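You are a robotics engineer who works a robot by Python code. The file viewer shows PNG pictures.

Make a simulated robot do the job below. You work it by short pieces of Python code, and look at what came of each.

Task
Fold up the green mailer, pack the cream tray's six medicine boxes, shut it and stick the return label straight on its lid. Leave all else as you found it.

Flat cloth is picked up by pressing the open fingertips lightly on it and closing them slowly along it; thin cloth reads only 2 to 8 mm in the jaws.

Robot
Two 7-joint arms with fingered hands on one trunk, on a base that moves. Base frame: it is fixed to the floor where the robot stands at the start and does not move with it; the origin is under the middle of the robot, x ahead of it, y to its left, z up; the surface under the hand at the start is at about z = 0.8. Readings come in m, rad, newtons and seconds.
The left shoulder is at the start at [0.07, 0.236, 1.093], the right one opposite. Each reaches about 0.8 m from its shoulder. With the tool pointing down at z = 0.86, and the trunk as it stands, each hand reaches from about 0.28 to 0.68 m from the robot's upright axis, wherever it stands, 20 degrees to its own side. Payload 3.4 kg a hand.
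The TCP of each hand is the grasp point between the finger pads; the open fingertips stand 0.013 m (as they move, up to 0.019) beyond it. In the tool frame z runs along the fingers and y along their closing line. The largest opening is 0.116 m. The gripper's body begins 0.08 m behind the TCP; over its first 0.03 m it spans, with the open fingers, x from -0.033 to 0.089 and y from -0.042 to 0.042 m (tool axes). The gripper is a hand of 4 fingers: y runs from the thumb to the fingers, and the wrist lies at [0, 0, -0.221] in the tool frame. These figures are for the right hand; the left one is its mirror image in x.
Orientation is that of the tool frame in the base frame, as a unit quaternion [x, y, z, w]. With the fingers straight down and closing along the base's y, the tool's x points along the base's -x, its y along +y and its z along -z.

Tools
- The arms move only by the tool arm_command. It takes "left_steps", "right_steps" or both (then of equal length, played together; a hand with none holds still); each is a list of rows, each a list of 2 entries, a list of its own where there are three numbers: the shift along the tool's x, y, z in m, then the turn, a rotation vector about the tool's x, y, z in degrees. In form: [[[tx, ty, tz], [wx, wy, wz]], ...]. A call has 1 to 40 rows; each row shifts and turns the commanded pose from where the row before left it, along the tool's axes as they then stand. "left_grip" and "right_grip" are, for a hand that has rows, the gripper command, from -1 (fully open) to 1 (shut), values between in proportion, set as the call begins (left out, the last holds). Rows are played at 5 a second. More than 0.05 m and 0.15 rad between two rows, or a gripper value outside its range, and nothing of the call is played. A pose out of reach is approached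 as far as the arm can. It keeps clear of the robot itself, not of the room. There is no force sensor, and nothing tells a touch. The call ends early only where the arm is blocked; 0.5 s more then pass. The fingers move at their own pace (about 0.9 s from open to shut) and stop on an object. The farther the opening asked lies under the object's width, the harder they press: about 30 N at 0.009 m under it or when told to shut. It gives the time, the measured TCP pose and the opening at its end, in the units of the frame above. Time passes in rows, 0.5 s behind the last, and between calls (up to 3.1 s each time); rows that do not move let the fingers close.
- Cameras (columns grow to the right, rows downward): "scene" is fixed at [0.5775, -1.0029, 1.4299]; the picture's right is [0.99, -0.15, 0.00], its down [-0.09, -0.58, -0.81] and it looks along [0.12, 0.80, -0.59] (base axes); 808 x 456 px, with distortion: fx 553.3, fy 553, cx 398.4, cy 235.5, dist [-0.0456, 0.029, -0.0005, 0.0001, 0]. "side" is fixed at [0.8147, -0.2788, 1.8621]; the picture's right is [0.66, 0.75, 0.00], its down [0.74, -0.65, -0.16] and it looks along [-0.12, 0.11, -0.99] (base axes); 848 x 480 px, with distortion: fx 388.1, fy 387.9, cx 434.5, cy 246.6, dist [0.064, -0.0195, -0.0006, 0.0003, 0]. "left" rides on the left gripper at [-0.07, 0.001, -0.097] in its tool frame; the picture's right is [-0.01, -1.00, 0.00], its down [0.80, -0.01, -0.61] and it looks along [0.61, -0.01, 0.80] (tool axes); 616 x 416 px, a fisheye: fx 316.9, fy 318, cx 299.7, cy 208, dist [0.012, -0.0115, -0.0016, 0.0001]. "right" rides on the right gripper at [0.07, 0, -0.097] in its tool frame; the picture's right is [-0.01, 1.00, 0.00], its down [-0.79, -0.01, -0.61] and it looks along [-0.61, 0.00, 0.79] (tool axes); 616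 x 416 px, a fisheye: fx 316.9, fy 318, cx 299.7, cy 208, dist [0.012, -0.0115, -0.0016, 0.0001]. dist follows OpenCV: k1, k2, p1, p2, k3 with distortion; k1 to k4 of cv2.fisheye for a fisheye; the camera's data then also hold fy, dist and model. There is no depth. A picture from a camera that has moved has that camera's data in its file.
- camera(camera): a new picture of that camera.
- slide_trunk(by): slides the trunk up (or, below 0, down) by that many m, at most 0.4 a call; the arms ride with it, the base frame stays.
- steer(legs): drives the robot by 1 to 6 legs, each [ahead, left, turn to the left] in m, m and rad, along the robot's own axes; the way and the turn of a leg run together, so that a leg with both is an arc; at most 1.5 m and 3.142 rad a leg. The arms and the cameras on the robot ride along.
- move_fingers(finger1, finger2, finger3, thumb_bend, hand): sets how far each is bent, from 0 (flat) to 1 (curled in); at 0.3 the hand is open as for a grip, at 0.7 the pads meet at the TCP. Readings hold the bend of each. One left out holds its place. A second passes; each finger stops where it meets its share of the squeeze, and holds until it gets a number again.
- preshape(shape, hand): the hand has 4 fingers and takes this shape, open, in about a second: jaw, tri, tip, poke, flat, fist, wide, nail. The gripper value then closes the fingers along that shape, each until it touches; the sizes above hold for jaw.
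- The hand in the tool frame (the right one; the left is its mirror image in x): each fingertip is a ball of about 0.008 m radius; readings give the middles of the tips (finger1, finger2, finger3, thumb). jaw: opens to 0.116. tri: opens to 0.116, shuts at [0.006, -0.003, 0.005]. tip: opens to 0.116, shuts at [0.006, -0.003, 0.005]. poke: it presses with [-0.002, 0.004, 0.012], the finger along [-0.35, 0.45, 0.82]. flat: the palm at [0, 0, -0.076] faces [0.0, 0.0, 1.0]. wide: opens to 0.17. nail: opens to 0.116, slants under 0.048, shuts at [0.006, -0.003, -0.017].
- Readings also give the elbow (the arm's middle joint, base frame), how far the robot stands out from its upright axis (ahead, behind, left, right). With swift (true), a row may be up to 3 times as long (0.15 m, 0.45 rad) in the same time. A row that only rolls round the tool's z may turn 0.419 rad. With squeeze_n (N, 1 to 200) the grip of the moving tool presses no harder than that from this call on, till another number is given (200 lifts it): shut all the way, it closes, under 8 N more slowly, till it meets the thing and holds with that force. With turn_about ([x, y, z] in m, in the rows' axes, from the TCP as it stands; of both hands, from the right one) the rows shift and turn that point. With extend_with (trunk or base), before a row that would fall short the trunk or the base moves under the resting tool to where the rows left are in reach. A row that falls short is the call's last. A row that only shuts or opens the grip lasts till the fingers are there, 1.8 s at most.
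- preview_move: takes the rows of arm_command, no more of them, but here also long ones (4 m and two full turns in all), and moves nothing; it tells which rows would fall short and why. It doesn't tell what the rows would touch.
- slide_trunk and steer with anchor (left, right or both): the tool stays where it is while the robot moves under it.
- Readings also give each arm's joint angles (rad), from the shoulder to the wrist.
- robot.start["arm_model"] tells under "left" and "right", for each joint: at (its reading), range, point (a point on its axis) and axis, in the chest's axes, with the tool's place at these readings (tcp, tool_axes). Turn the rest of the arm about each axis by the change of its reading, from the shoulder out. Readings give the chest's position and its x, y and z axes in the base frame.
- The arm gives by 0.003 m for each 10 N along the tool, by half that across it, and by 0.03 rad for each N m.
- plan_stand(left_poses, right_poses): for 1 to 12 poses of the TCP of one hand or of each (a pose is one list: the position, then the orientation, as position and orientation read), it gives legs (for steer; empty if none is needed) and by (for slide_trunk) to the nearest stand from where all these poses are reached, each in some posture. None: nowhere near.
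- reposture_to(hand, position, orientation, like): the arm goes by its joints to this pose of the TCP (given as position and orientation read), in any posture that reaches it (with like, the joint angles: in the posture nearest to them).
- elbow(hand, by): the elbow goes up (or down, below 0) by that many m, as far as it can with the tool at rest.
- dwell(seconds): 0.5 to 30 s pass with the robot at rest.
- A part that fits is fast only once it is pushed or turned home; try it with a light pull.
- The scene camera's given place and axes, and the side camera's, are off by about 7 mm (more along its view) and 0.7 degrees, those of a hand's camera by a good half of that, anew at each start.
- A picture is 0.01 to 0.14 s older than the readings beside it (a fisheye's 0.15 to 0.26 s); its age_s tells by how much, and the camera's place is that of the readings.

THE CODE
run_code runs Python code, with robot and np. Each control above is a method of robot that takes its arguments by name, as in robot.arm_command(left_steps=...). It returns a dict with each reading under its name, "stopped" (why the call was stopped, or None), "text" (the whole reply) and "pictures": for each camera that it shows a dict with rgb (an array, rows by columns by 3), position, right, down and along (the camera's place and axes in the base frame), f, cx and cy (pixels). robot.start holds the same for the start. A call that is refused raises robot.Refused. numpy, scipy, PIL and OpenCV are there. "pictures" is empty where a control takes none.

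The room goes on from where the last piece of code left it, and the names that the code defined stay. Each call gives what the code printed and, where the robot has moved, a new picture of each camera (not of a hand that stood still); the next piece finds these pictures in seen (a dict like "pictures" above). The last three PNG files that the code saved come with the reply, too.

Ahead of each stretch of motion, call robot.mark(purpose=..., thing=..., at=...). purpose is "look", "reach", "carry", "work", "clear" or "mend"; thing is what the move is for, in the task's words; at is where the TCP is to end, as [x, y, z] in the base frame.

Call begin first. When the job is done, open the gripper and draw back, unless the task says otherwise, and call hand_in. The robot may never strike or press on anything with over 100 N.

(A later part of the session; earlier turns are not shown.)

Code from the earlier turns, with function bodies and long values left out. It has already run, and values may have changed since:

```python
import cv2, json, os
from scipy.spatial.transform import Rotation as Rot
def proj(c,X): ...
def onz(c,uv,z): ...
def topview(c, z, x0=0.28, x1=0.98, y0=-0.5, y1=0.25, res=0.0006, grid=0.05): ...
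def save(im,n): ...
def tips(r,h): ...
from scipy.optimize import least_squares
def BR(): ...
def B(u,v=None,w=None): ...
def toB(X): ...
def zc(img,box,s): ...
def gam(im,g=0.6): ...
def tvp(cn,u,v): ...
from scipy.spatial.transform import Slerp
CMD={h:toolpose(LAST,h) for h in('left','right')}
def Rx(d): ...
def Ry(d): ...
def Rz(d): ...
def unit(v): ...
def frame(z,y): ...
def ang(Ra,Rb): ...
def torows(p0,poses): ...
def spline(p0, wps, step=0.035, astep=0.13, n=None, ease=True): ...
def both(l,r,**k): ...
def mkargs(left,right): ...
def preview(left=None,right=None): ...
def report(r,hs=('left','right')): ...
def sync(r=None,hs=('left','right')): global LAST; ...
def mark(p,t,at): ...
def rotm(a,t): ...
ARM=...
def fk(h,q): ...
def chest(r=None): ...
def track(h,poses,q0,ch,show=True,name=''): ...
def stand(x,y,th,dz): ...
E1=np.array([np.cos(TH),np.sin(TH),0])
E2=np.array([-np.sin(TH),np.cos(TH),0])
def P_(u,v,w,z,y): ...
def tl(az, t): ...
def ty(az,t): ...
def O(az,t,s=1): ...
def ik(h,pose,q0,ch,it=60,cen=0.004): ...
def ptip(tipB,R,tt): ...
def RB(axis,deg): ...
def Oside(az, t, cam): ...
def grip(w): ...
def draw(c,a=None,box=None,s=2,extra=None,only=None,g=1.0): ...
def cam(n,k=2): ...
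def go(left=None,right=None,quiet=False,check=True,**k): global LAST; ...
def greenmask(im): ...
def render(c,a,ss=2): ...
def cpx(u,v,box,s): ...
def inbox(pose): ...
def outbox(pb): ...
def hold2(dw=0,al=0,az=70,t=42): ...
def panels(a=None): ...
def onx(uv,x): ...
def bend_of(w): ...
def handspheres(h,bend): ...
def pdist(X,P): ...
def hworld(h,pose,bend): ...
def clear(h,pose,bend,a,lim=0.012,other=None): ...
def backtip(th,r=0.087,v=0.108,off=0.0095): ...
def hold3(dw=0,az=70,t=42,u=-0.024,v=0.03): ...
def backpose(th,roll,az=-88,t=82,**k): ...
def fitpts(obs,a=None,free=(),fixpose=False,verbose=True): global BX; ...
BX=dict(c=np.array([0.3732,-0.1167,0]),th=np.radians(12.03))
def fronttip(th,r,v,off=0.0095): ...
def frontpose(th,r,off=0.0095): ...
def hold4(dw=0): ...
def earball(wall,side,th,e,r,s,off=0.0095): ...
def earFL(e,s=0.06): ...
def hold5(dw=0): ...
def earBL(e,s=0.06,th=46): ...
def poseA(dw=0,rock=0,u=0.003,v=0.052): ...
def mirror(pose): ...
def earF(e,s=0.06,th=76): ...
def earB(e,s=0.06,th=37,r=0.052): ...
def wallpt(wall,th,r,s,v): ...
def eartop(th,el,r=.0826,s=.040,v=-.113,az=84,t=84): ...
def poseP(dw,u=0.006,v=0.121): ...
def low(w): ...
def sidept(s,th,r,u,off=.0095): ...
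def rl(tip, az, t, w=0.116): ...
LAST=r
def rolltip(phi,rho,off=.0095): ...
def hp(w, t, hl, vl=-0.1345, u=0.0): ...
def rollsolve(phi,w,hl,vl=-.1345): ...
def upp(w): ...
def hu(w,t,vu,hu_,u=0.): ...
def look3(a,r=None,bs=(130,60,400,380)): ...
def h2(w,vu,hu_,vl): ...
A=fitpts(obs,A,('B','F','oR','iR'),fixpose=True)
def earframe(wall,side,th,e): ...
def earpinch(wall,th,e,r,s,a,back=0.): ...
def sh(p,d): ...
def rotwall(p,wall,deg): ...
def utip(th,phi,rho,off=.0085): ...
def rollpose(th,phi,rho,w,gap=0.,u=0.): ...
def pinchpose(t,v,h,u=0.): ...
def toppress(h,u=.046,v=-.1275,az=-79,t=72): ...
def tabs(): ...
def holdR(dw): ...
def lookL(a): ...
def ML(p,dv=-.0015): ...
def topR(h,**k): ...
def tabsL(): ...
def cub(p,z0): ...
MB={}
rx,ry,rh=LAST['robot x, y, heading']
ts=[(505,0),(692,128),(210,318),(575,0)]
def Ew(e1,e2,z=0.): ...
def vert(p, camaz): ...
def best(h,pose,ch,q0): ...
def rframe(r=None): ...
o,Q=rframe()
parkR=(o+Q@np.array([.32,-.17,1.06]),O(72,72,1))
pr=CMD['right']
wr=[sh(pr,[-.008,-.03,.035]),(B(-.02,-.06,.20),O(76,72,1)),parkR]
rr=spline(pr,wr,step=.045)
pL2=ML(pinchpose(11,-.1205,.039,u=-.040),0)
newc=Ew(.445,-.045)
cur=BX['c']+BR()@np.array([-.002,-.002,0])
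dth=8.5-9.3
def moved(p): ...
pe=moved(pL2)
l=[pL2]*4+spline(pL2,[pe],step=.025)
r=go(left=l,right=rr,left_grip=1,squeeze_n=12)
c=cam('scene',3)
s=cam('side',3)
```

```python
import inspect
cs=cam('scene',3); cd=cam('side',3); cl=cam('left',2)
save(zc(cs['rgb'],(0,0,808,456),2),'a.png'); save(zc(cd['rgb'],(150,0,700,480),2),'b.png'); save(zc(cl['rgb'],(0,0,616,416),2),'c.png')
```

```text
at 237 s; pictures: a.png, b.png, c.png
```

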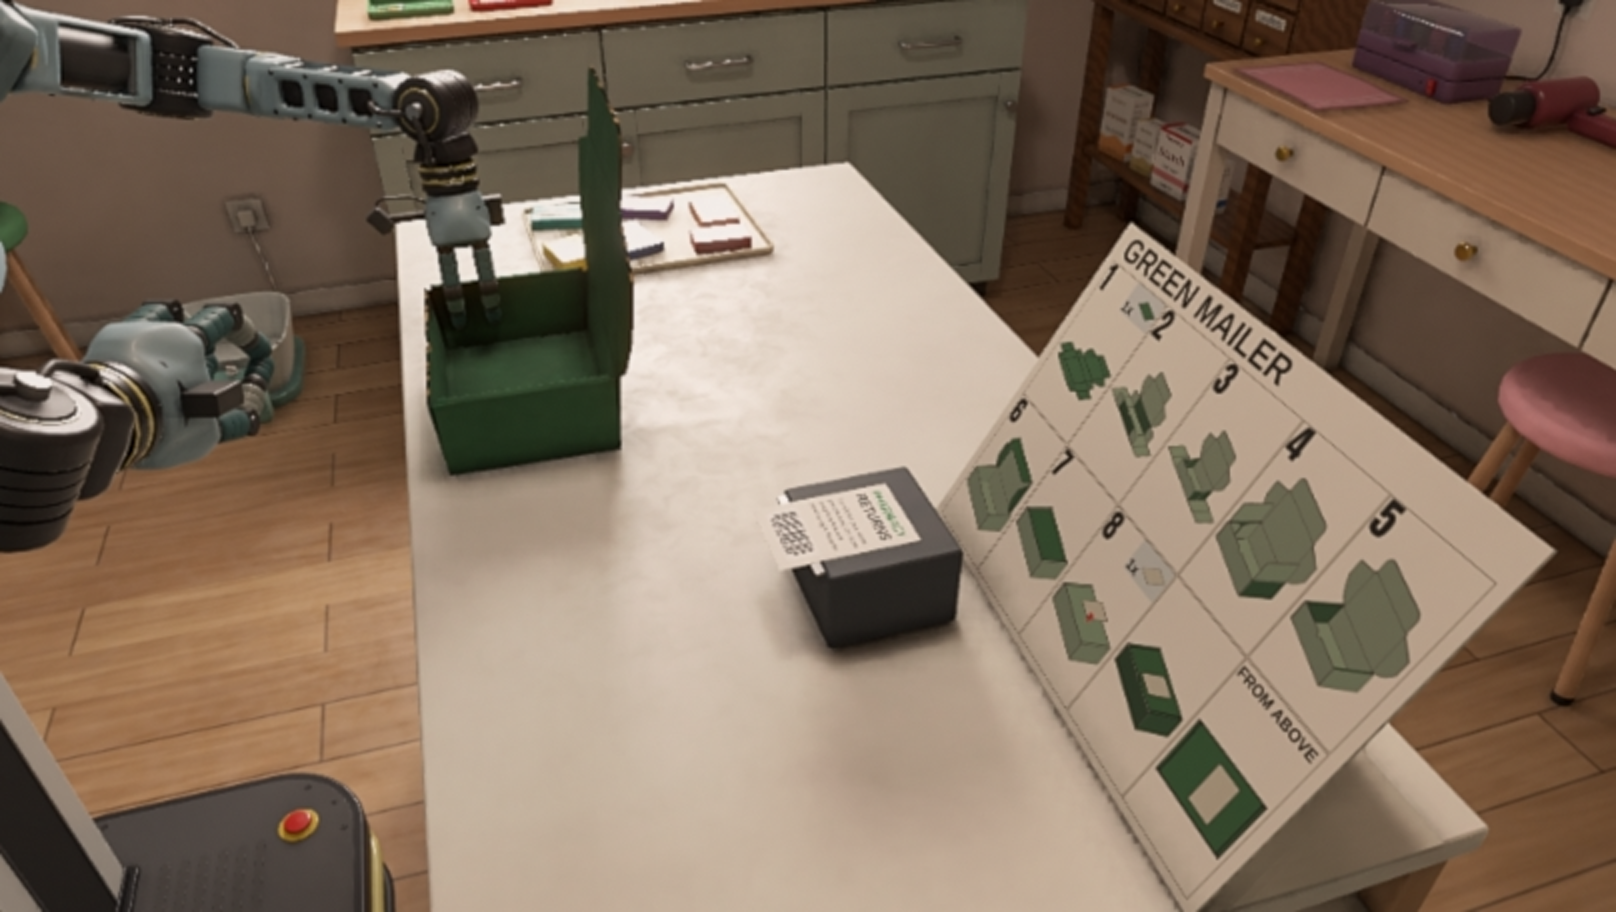

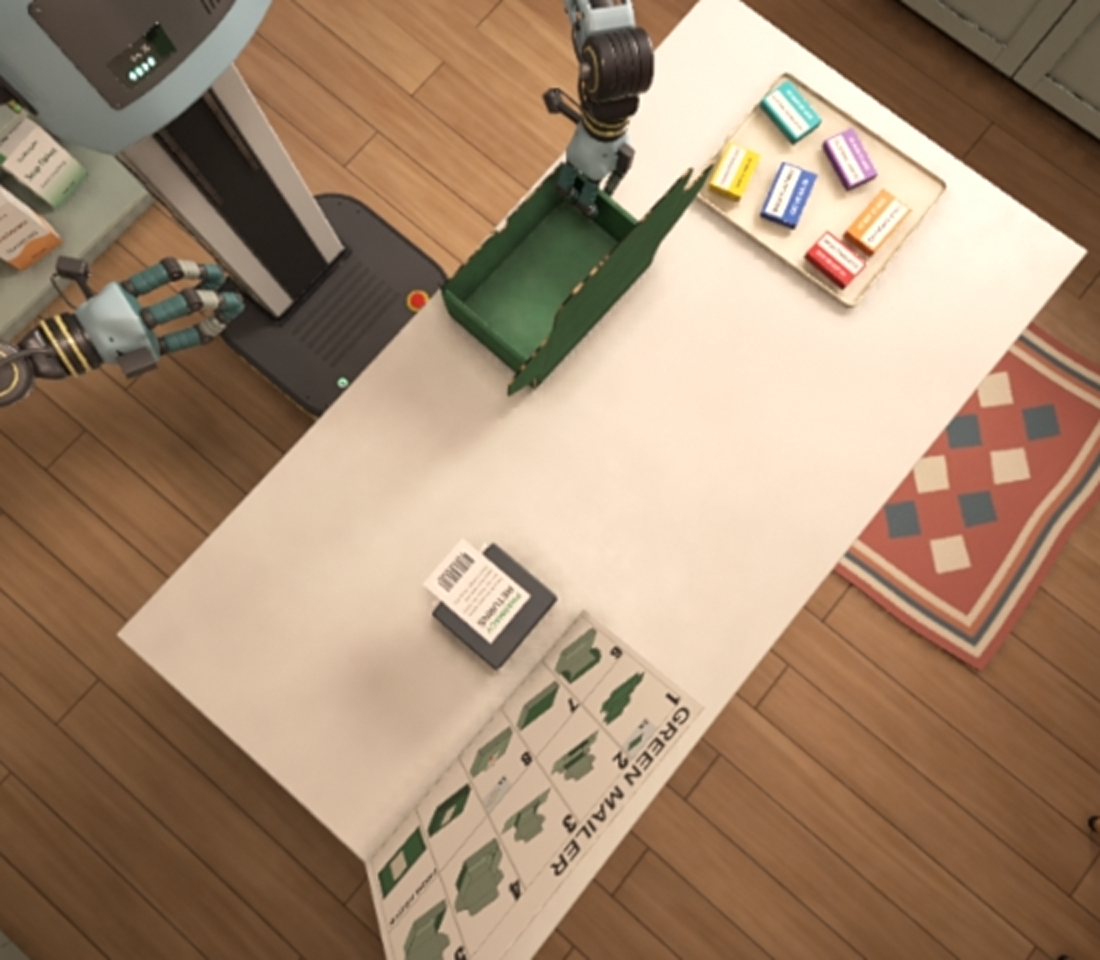

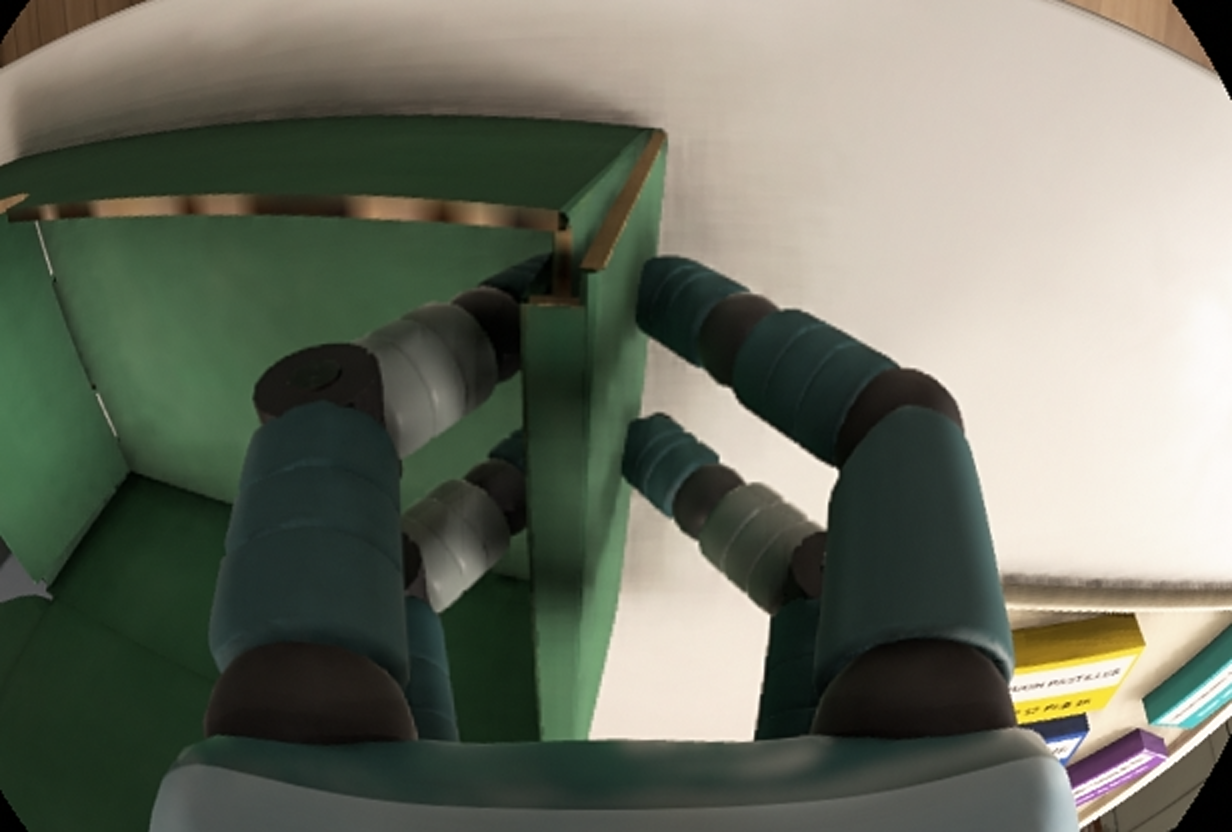

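```python
print('stool leg',onz(cs,np.array([[38,178.]]),0.0), 'litter',onz(cs,np.array([[140,205.]]),0.0))
ZF=0.805
CAZ={'blue':115.7,'orange':97.9,'teal':176.8,'purple':163.5,'red':186.4,'yellow':25.1}
def toE(p): return np.array([np.asarray(p)[:2]@E1[:2],np.asarray(p)[:2]@E2[:2]])
def seqposes(order):
    out=[]
    for i,n in enumerate(order):
        m=MB[n]; g=np.array([m[0],m[1],ZF+0.016]); sv=[-.052,.052][i%2]
        out+= [(n+' hov',vert(g+[0,0,.07],CAZ[n])),(n,vert(g,CAZ[n])),('via',vert(Ew(0.46,0.22,0.93),(CAZ[n]+98)/2)),('over',vert(B(0,sv,0.125),98)),('put',vert(B(0,sv,0.02+0.014*(i//2)),98))]
    return out
order=['blue','orange','teal','purple','red','yellow']
S=seqposes(order)
for (e1,e2,hd,dz) in [(-0.015,0.14,-48,0.04),(-0.015,0.14,-48,0.1),(-0.005,0.14,-48,0.1),(-0.005,0.17,-48,0.1),(-0.01,0.17,-40,0.04)]:
    w=Ew(e1,e2); ch=stand(w[0],w[1],np.radians(8.5+hd),dz); q=np.array(LAST['left_joint angles']); rg=ARM['left']['rg']; res=[]
    prev=S[0][1]; q=ik('left',prev,q,ch,it=100)[0]
    for n,p in S:
        for pp in spline(prev,[p],step=0.05,astep=0.14,ease=False): q,e,a,P=ik('left',pp,q,ch,it=20)
        prev=p
        if n not in('via','over') and 'hov' not in n: res.append('%s %.0f/%.2f q4 %.2f'%(n,e*1000+200*a,np.minimum(q-rg[:,0],rg[:,1]-q).min(),q[3]))
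    print((e1,e2,hd,dz),' | '.join(res))
print(ARM['left']['rg'])
```

```text
stool leg [[-0.89878567  1.70677119  0.        ]] litter [[-0.30992342  1.35173186  0.        ]]
(-0.015, 0.14, -48, 0.04) blue 0/0.74 q4 1.72 | put 0/0.61 q4 1.67 | orange 0/0.69 q4 0.88 | put 0/0.47 q4 2.04 | teal 0/0.35 q4 1.96 | put 0/0.58 q4 1.69 | purple 0/0.70 q4 1.44 | put 0/0.46 q4 2.06 | red 0/0.66 q4 1.05 | put 0/0.57 q4 1.70 | yellow 0/0.41 q4 2.10 | put 0/0.45 q4 2.07
(-0.015, 0.14, -48, 0.1) blue 0/0.84 q4 1.64 | put 0/0.66 q4 1.59 | orange 0/0.70 q4 0.74 | put 0/0.56 q4 1.95 | teal 0/0.50 q4 1.87 | put 0/0.64 q4 1.61 | purple 0/0.81 q4 1.35 | put 0/0.54 q4 1.98 | red 0/0.78 q4 0.93 | put 0/0.62 q4 1.63 | yellow 0/0.50 q4 2.01 | put 0/0.51 q4 2.00
(-0.005, 0.14, -48, 0.1) blue 0/0.82 q4 1.69 | put 0/0.66 q4 1.61 | orange 0/0.81 q4 0.85 | put 0/0.53 q4 1.98 | teal 0/0.48 q4 1.91 | put 0/0.63 q4 1.64 | purple 0/0.78 q4 1.41 | put 0/0.51 q4 2.01 | red 0/0.80 q4 1.01 | put 0/0.62 q4 1.66 | yellow 0/0.46 q4 2.05 | put 0/0.48 q4 2.03
(-0.005, 0.17, -48, 0.1) blue 0/0.82 q4 1.69 | put 0/0.66 q4 1.48 | orange 0/0.83 q4 0.89 | put 0/0.62 q4 1.89 | teal 0/0.51 q4 1.96 | put 0/0.65 q4 1.51 | purple 0/0.81 q4 1.45 | put 0/0.60 q4 1.91 | red 0/0.79 q4 1.01 | put 0/0.64 q4 1.53 | yellow 0/0.46 q4 2.05 | put 0/0.58 q4 1.93
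(-0.01, 0.17, -40, 0.04) blue 0/0.66 q4 1.67 | put 0/0.64 q4 1.36 | orange 0/0.66 q4 0.82 | put 0/0.66 q4 1.81 | teal 0/0.52 q4 1.99 | put 0/0.64 q4 1.37 | purple 0/0.72 q4 1.45 | put 0/0.62 q4 1.82 | red 0/0.66 q4 0.90 | put 0/0.63 q4 1.39 | yellow 0/0.47 q4 2.04 | put 0/0.61 q4 1.83
[[-1.15192  2.96706]
 [-0.40143  2.56563]
 [-2.56563  2.56563]
 [ 0.03491  2.51327]
 [-2.86234  2.86234]
 [-2.00713  2.00713]
 [-3.00197  3.00197]]
at 237 s; pictures: none, as the robot has not moved
```

```python
STP=(Ew(-0.012,0.16),np.radians(8.5-48))
def legto(w,hd):
    p0,R0=rframe(); d=(R0.T@(np.r_[w[:2],0]-p0))[:2]; th=hd-LAST['robot x, y, heading'][2]
    V=np.eye(2) if abs(th)<1e-6 else np.array([[np.sin(th),-(1-np.cos(th))],[1-np.cos(th),np.sin(th)]])/th
    a=np.linalg.solve(V,d); return [float(a[0]),float(a[1]),float(th)]
def before(pose,w,hd):
    p0,R0=rframe(); R1=Rz(np.degrees(hd)); T=R0@R1.T; return (p0+T@(pose[0]-np.r_[w[:2],0]),T@pose[1])
def gpose(n,dz=0.,d=(0,0)):
    m=MB[n]; return vert([m[0]+d[0],m[1]+d[1],ZF+0.016+dz],CAZ[n])
hov=before(gpose('blue',0.09),*STP); print(np.round(hov[0],3),toE(hov[0]),legto(*STP))
p0=CMD['left']; up=(p0[0]-p0[1][:,2]*0.075,p0[1])
path=[p0]+spline(p0,[up,(0.6*up[0]+0.4*hov[0]+[0,0,0.02],Slerp([0,1],Rot.from_matrix([up[1],hov[1]]))(0.4).as_matrix()),hov],step=0.04)
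print(len(path)); 
for p in path[::2]: print(np.round(toB(p[0]),3),clear('left',p,bend_of(0.075),A))
mark('clear','green mailer',hov[0])
r=go(left=path,left_grip=grip(0.075),squeeze_n=200)
```

```text
[0.199 0.388 0.911] [0.25456681 0.35406038] [-0.09412894712620296, 0.3603202312402109, -0.8424050545377602]
13
[-0.04   0.122  0.042] 
[-0.04   0.131  0.105] 
[-0.057  0.171  0.127] 
[-0.101  0.242  0.133] 
[-0.136  0.304  0.13 ] 
[-0.171  0.365  0.12 ] 
[-0.19   0.399  0.11 ] 
left at [0.1976 0.3892 0.9121] box [-0.192   0.4007  0.1111] err mm [-1.6  1.7  1.1] deg 0.2 w 0.0745 q [ 0.67  1.89 -1.05  1.8  -1.4   1.17  1.08]
at 241 s; pictures: scene, left, side
```

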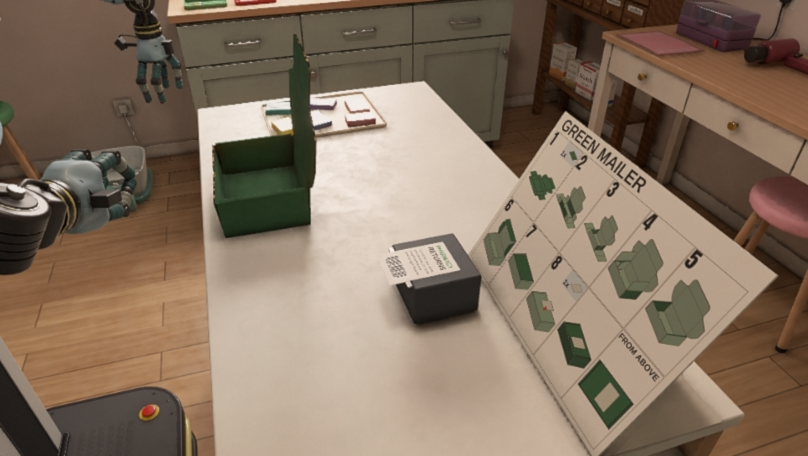

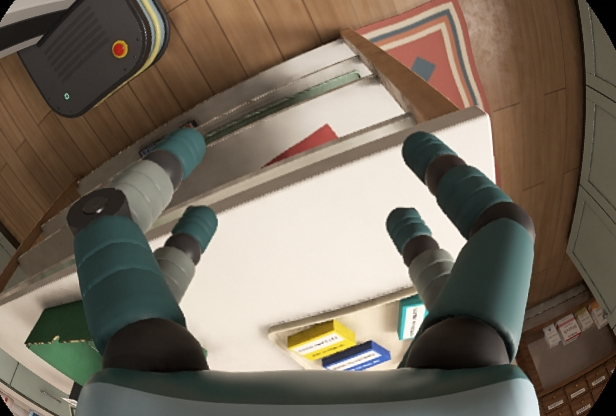

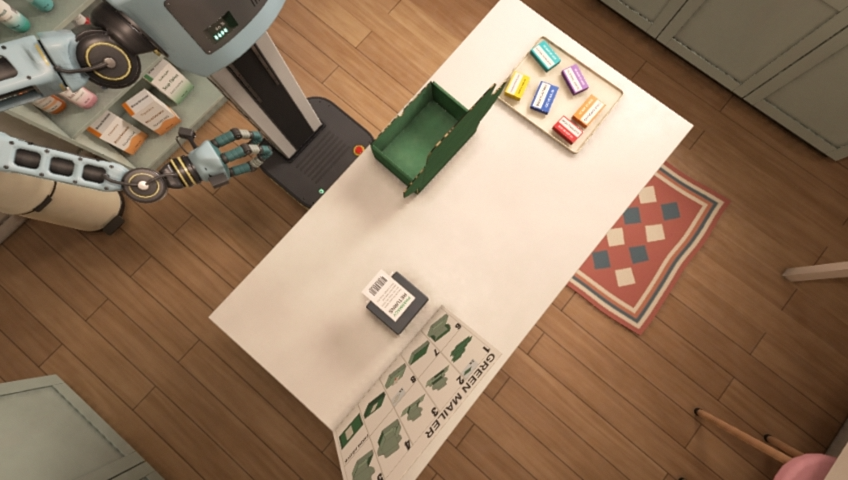

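```python
mark('reach','blue medicine box',gpose('blue',0.09)[0])
r=robot.steer(legs=[legto(*STP)]); sync(r); print(r['stopped'],r['robot x, y, heading'],toE(r['robot x, y, heading']),np.degrees(r['robot x, y, heading'][2])-8.5,r['chest position']); report(r)
print(gpose('blue',0.09)[0])
def drawmb(c,names,box=None,s=2,g=1.0,extra=None,MBs=None):
    im=draw(c,None,box,s,extra=extra,g=g); H,W=c['rgb'].shape[:2]; x0,y0,x1,y1=box or (0,0,W,H)
    for n in names:
        m=(MBs or MB)[n]; C=cub(m[:6],m[6])
        for i,j in[(0,1),(1,2),(2,3),(3,0),(0,4),(1,5),(2,6),(3,7)]:
            X=np.linspace(C[i],C[j],8)
            if (((X-c['position'])@c['along'])<0.005).any(): continue
            uv=(proj(c,X)-[x0,y0]+.5)*s-.5
            cv2.polylines(im,[np.round(uv*8).astype(np.int32)],False,(0,255,0),1,cv2.LINE_AA,3)
    return im
cl=cam('left',2); cd=cam('side',3); cs=cam('scene',3)
save(drawmb(cl,MB),'a.png'); save(draw(cd,A,(360,60,520,210),6),'b.png'); save(draw(cs,A,(190,20,350,250),4,g=0.7),'c.png')
```

```text
None [-0.0358, 0.1597, -0.692] [-0.0118016   0.16323741] -48.14867942305296 [-0.0332, 0.1567, 1.1886]
left at [0.5632 0.3695 0.9129] box [0.1666 0.3272 0.1119] err mm [0. 0. 0.] deg 0.0 w 0.0745 q [ 0.67  1.89 -1.05  1.8  -1.4   1.17  1.08]
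right at [ 0.1009 -0.1784  1.0598] box [-0.3716 -0.1464  0.2588] err mm [0. 0. 0.] deg 0.0 w 0.0 q [ 0.55  2.08 -1.    2.5   0.17  0.68  1.06]
[0.56630881 0.37232342 0.911     ]
at 244 s; pictures: scene, right, left, side, a.png, b.png, c.png
```

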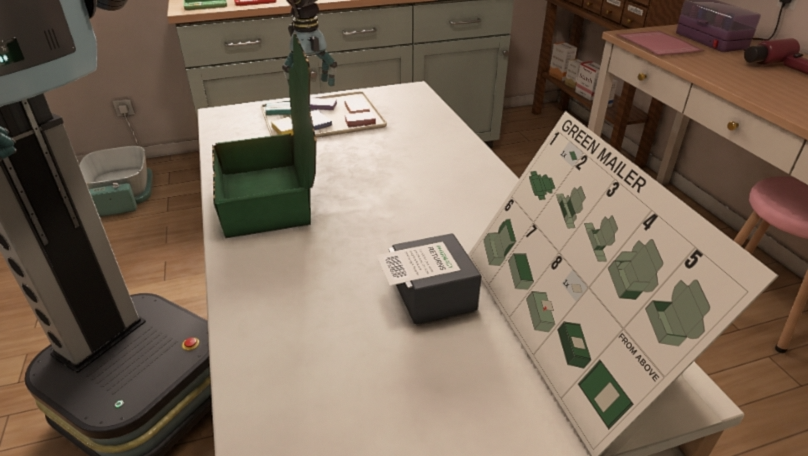

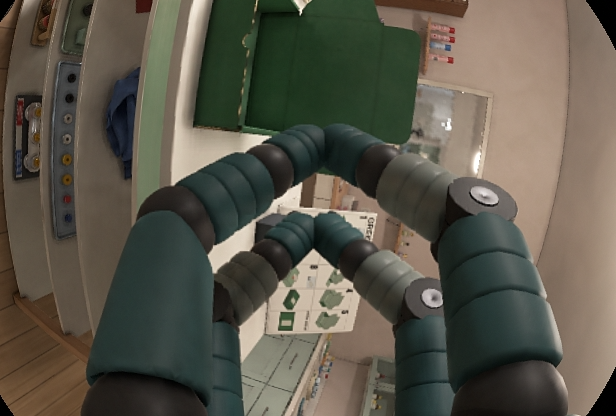

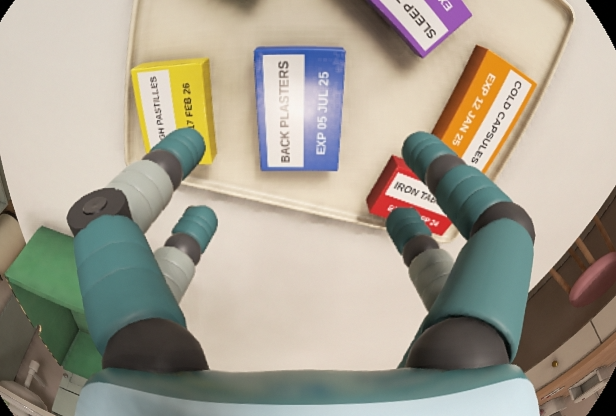

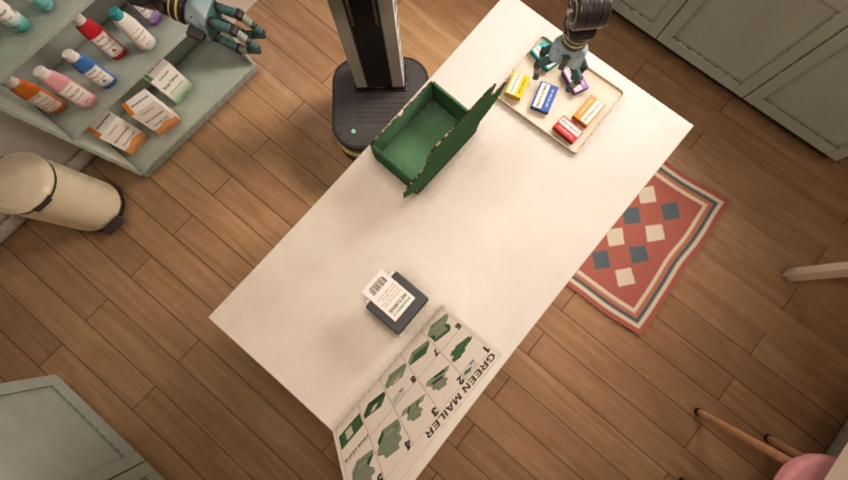

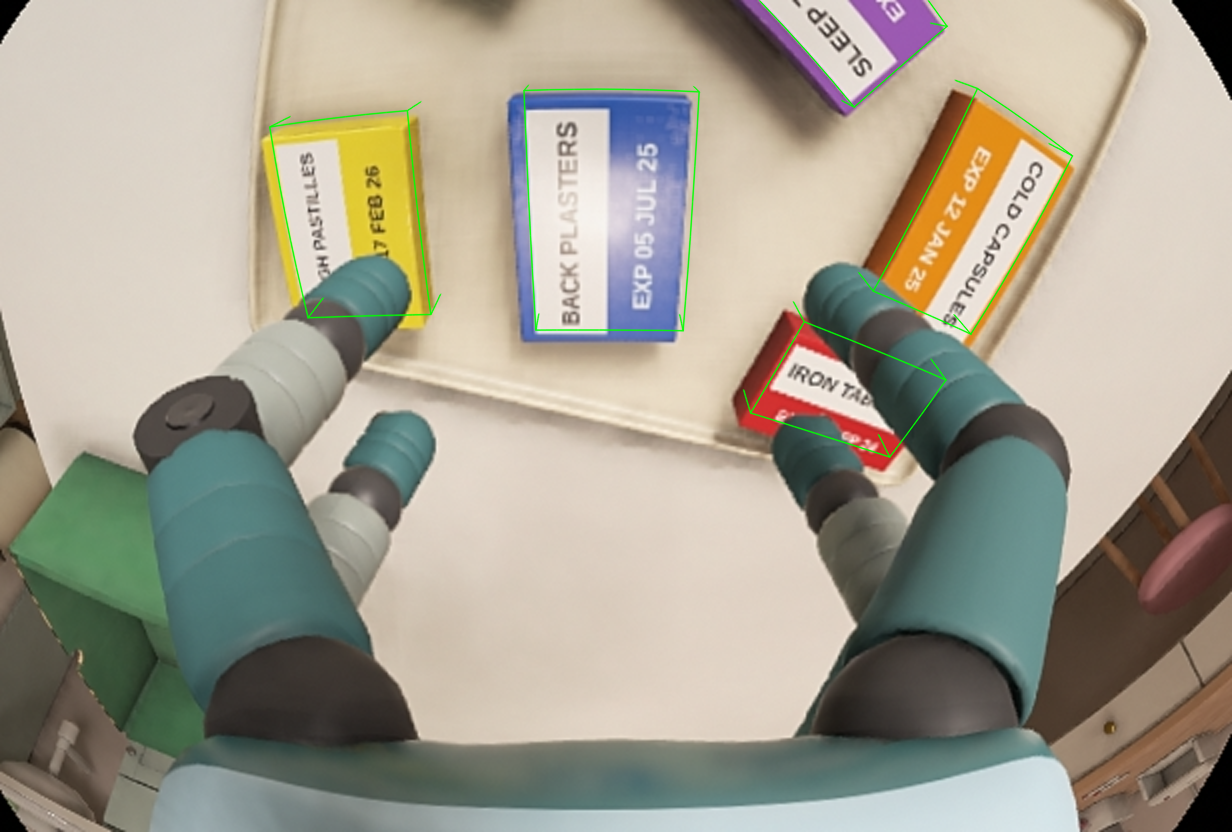

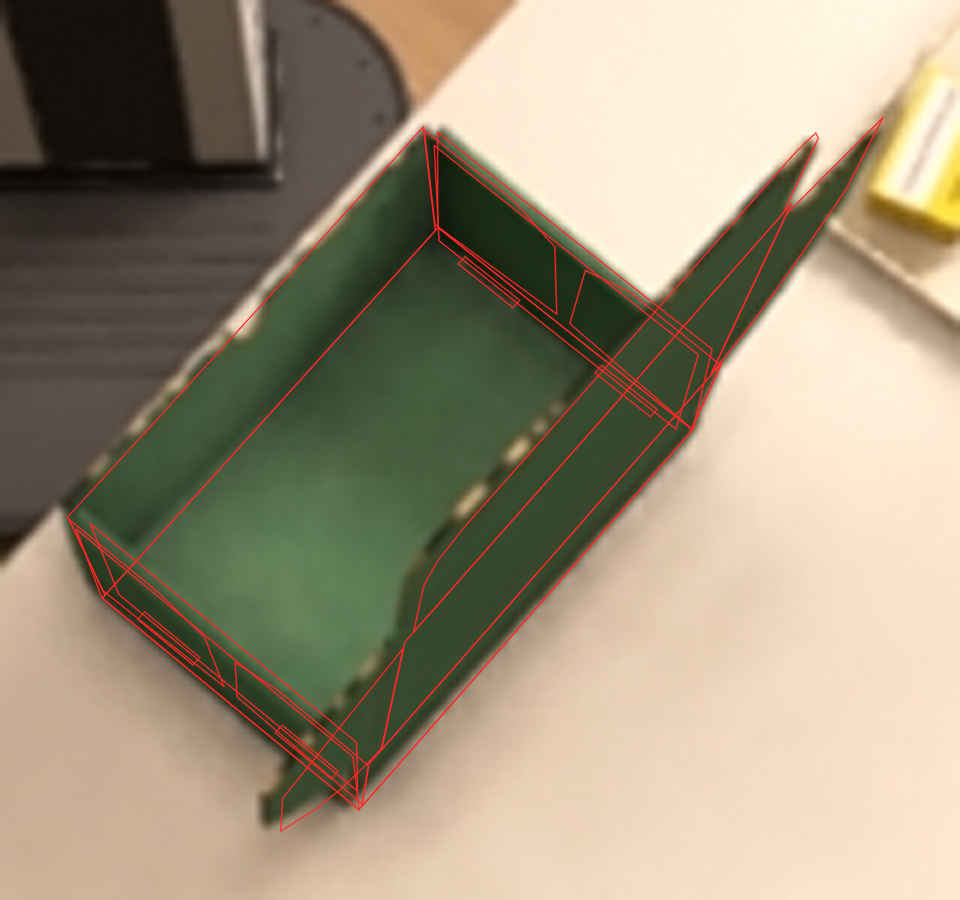

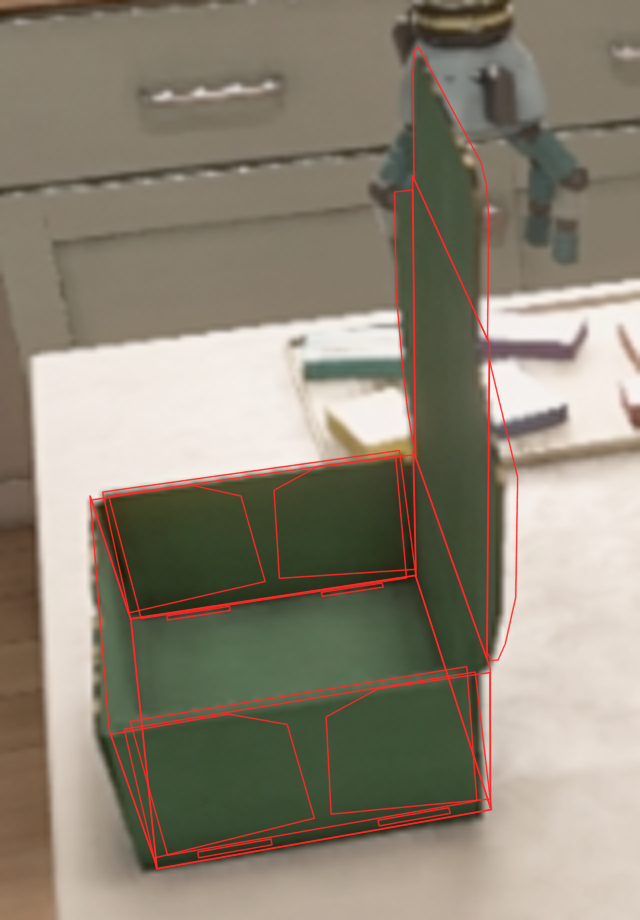

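```python
S_=lambda u,v:np.ravel(cpx(u,v,(190,20),4)); D_=lambda u,v:np.ravel(cpx(u,v,(360,60),6))
A=fitpts([(cs,S_(145,868),'oR',0),(cs,S_(481,816),'oR',3),(cs,S_(98,738),'F',1),(cs,S_(92,503),'F',2),(cd,D_(62,503),'F',1),(cd,D_(421,130),'F',2),(cd,D_(265,826),'wR',4),(cd,D_(262,797),'wR',5),(cd,D_(817,137),'wL',4),(cd,D_(880,120),'wL',5)],A,free=('F','lid'))
cr=cam('right',2)
save(draw(cr,A,(180,0,440,160),4,g=0.6),'a.png'); save(draw(cl,A,(0,200,160,416),4,g=0.7),'b.png')
L_=lambda u,v:np.ravel(cpx(u,v,(0,0),2))
for n,pts in {'blue':[(510,98),(691,96),(677,341),(523,341)],'yellow':[(263,140),(404,121),(424,327)],'orange':[(974,97),(1073,167)],'purple':[(850,114),(944,36)]}.items():
    m=MB[n]; X=onz(cl,np.array([L_(*p) for p in pts]),m[6]+m[5]); C=cub(m[:6],m[6])[:4]
    print(n,[np.round((x-C[np.argmin(np.linalg.norm(C-x,axis=1))])[:2]*1000,1) for x in X])
save(drawmb(cd,MB,(490,25,630,160),7),'c.png')
```

```text
pose [0.4378 0.0194 0.    ] 8.86 {'F': 90.0, 'B': 84.5, 'lid': -1.5, 'eFL': 90.0, 'eFR': 90.0, 'eBL': 90.0, 'eBR': 90.0, 'oR': 90.0, 'iR': 180.0, 'oL': 90.0, 'iL': 180.0} res mm [ 4.   3.9  5.   6.   5.9  4.1  2.8  4.8 18.8  8.9]
blue [array([-2.8, -4. ]), array([-1.3, -2.4]), array([ 0.4, -4.8]), array([-2.3, -6.3])]
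yellow [array([-1.1, -5.2]), array([ 0.3, -3.6]), array([-0.6, -6. ])]
orange [array([ 0.9, -3.3]), array([ 3.6, -3.1])]
purple [array([ 0.3, -2.7]), array([ 1.1, -3.5])]
at 244 s; pictures: a.png, b.png, c.png
```

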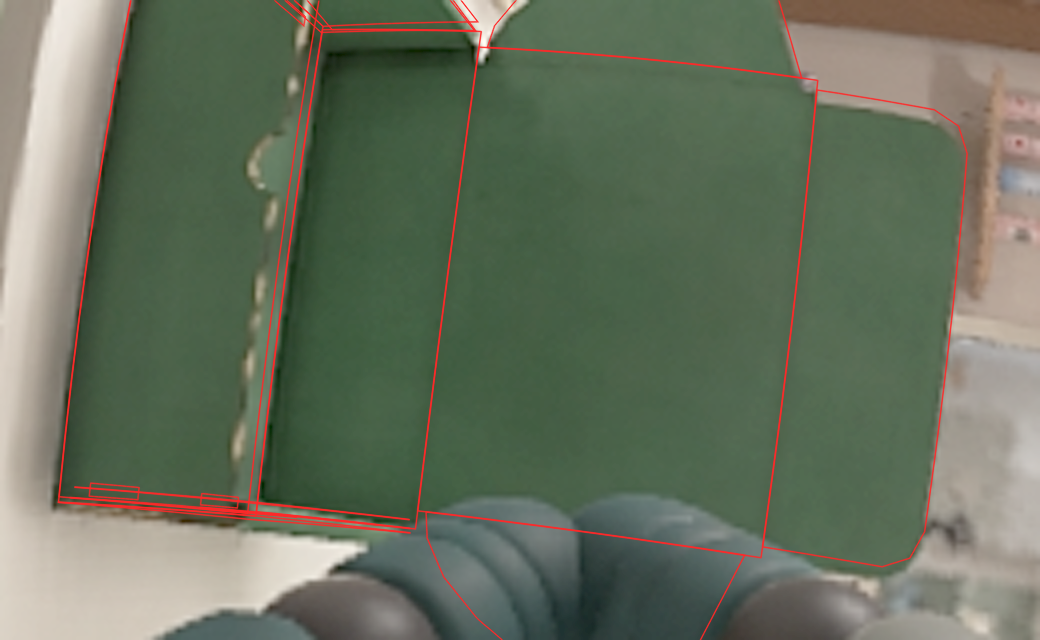

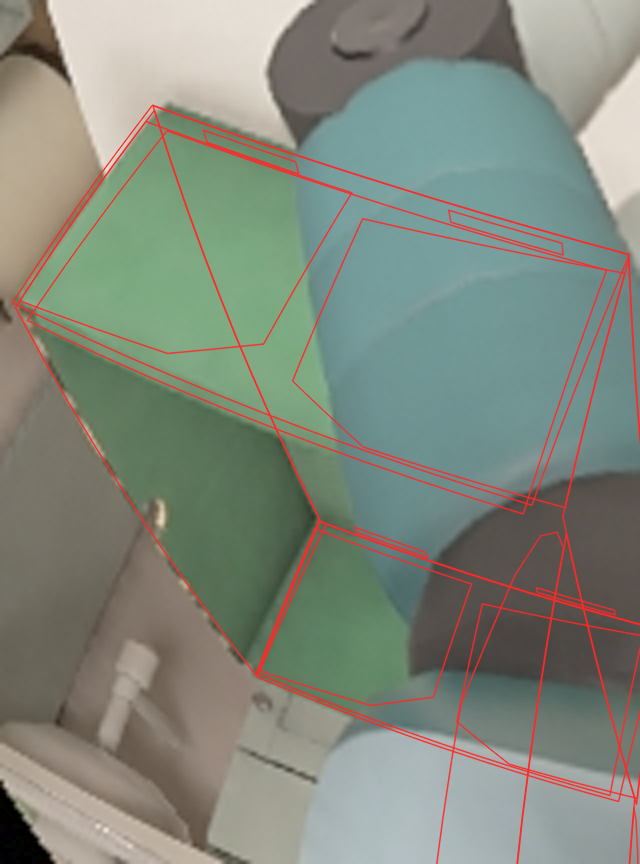

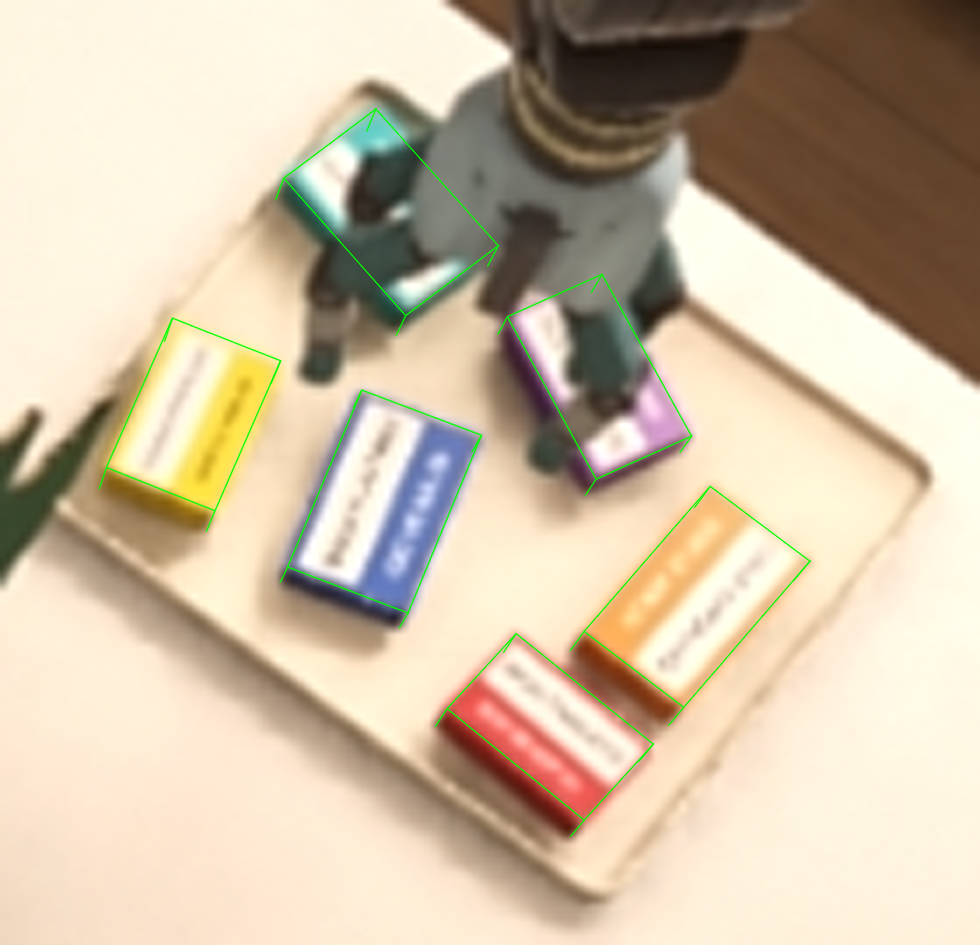

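```python
A.update(F=85,B=84.5,lid=-0.5)
A=fitpts([(cs,S_(145,868),'oR',0),(cs,S_(481,816),'oR',3),(cs,S_(98,738),'F',1),(cs,S_(92,503),'F',2),(cd,D_(62,503),'F',1),(cd,D_(421,130),'F',2),(cd,D_(265,826),'wR',4),(cd,D_(880,120),'wL',5)],A,free=('F','lid'))
T=tips(LAST,'left')
im1=draw(cd,None,(510,30,610,110),7,extra=T); im2=draw(cs,None,(270,20,370,100),7,extra=T)
save(np.hstack([im1,im2]),'a.png')
im1=draw(cd,A,(360,60,520,210),5); im2=draw(cs,A,(190,100,350,250),5,g=0.7); save(np.hstack([im1,im2]),'b.png')
save(zc(cl['rgb'],(110,20,560,250),3),'c.png')
```

```text
pose [0.4445 0.0193 0.    ] 7.43 {'F': 85.0, 'B': 84.5, 'lid': -0.2, 'eFL': 90.0, 'eFR': 90.0, 'eBL': 90.0, 'eBR': 90.0, 'oR': 90.0, 'iR': 180.0, 'oL': 90.0, 'iL': 180.0} res mm [1.2 1.1 3.3 4.6 3.2 2.3 0.8 1.9]
at 244 s; pictures: a.png, b.png, c.png
```

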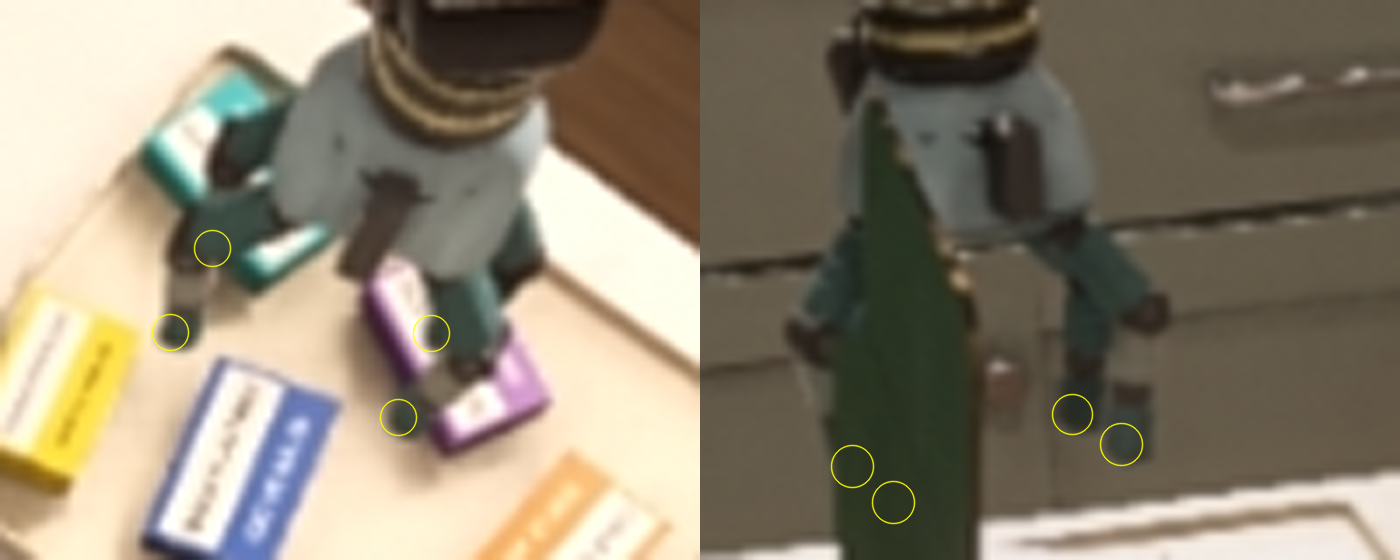

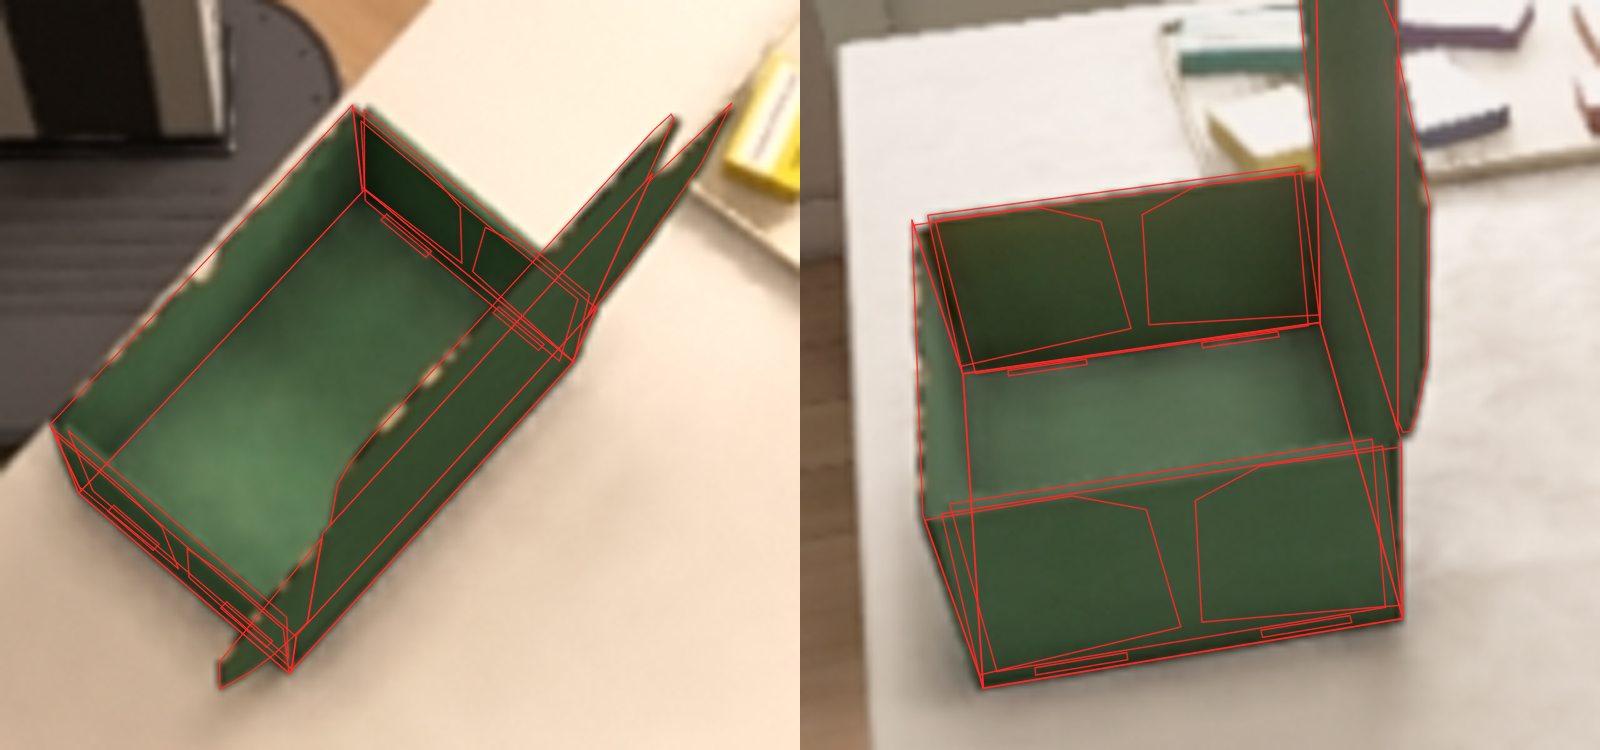

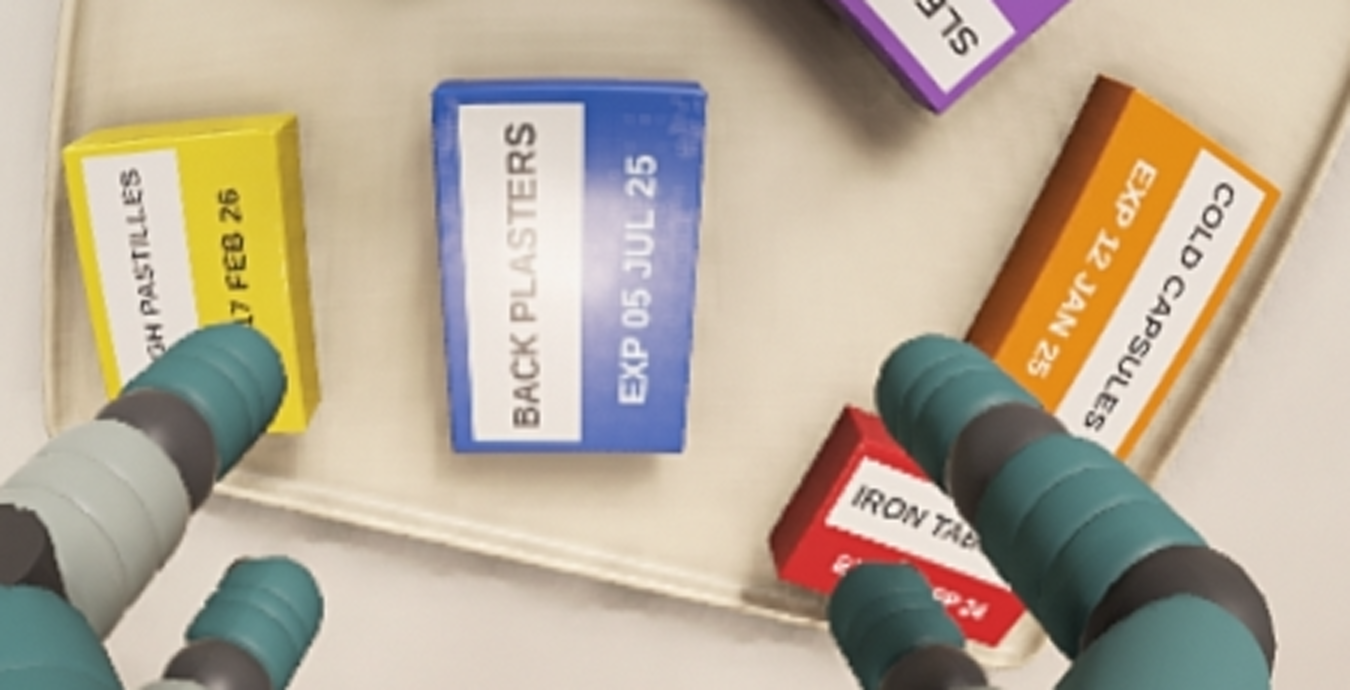

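```python
def fitmb(n,obs,free=(0,1,2,3,4,5),z0=0.805,store=True):
    # obs: (cam, px, 't' or 'b'); matched to the nearest corner
    m=MB[n].copy(); m[6]=z0
    idx=[]
    for c,uv,tb in obs:
        C=cub(m[:6],m[6]); k=np.arange(4)+(0 if tb=='t' else 4); idx.append(k[np.argmin(np.linalg.norm(proj(c,C[k])-uv,axis=1))])
    sig=np.array([.02,.02,10,.004,.004,.006])
    def f(x):
        mm=m.copy(); mm[list(free)]+=x; C=cub(mm[:6],mm[6])
        return np.concatenate([proj(c,C[i])-uv for (c,uv,tb),i in zip(obs,idx)]+[x/sig[list(free)]])
    s=least_squares(f,np.zeros(len(free)),x_scale=sig[list(free)]); m[list(free)]+=s.x
    print(n,np.round(m,4),'shift',np.round((m-MB[n])[:2]*1000,1),'res px',np.round(np.linalg.norm(s.fun[:2*len(obs)].reshape(-1,2),axis=1),1))
    if store: MB[n]=m
    return m
MB0={k:v.copy() for k,v in MB.items()}
P_=lambda u,v:np.ravel(cpx(u,v,(110,20),3))
fitmb('blue',[(cl,P_(*p),'t') for p in[(433,95),(707,92),(684,452),(453,452)]]+[(cl,P_(*p),'b') for p in[(443,80),(698,82)]])
fitmb('yellow',[(cl,P_(*p),'t') for p in[(65,150),(275,130),(305,432)]]+[(cl,P_(*p),'b') for p in[(297,113),(320,405),(85,128)]])
fitmb('orange',[(cl,P_(*p),'t') for p in[(1135,88),(1280,190)]]+[(cl,P_(*p),'b') for p in[(1100,75)]])
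fitmb('red',[(cl,P_(*p),'t') for p in[(866,420),(779,575),(1000,647)]]+[(cl,P_(*p),'b') for p in[(848,405),(770,542)]])
save(drawmb(cl,MB,(110,0,560,250),3),'a.png')
```

```text
blue [ 5.64400e-01  3.68400e-01 -6.43153e+01  8.40000e-02  5.44000e-02
  1.58000e-02  8.05000e-01] shift [-2. -4.] res px [0.8 0.5 0.1 0.4 0.4 0.2]
yellow [ 4.85100e-01  3.31100e-01 -6.64922e+01  7.35000e-02  5.14000e-02
  1.45000e-02  8.05000e-01] shift [-1.7 -6.5] res px [1.6 0.9 0.3 0.9 0.4 1.9]
orange [ 6.82000e-01  4.33700e-01 -8.19899e+01  8.26000e-02  5.16000e-02
  1.64000e-02  8.05000e-01] shift [ 0.4 -3.7] res px [0.1 0.  0.2]
red [0.6851 0.348  5.94   0.0779 0.0478 0.0135 0.805 ] shift [ 2.4 -5. ] res px [2.2 0.7 1.1 1.9 0.6]
at 244 s; pictures: a.png
```

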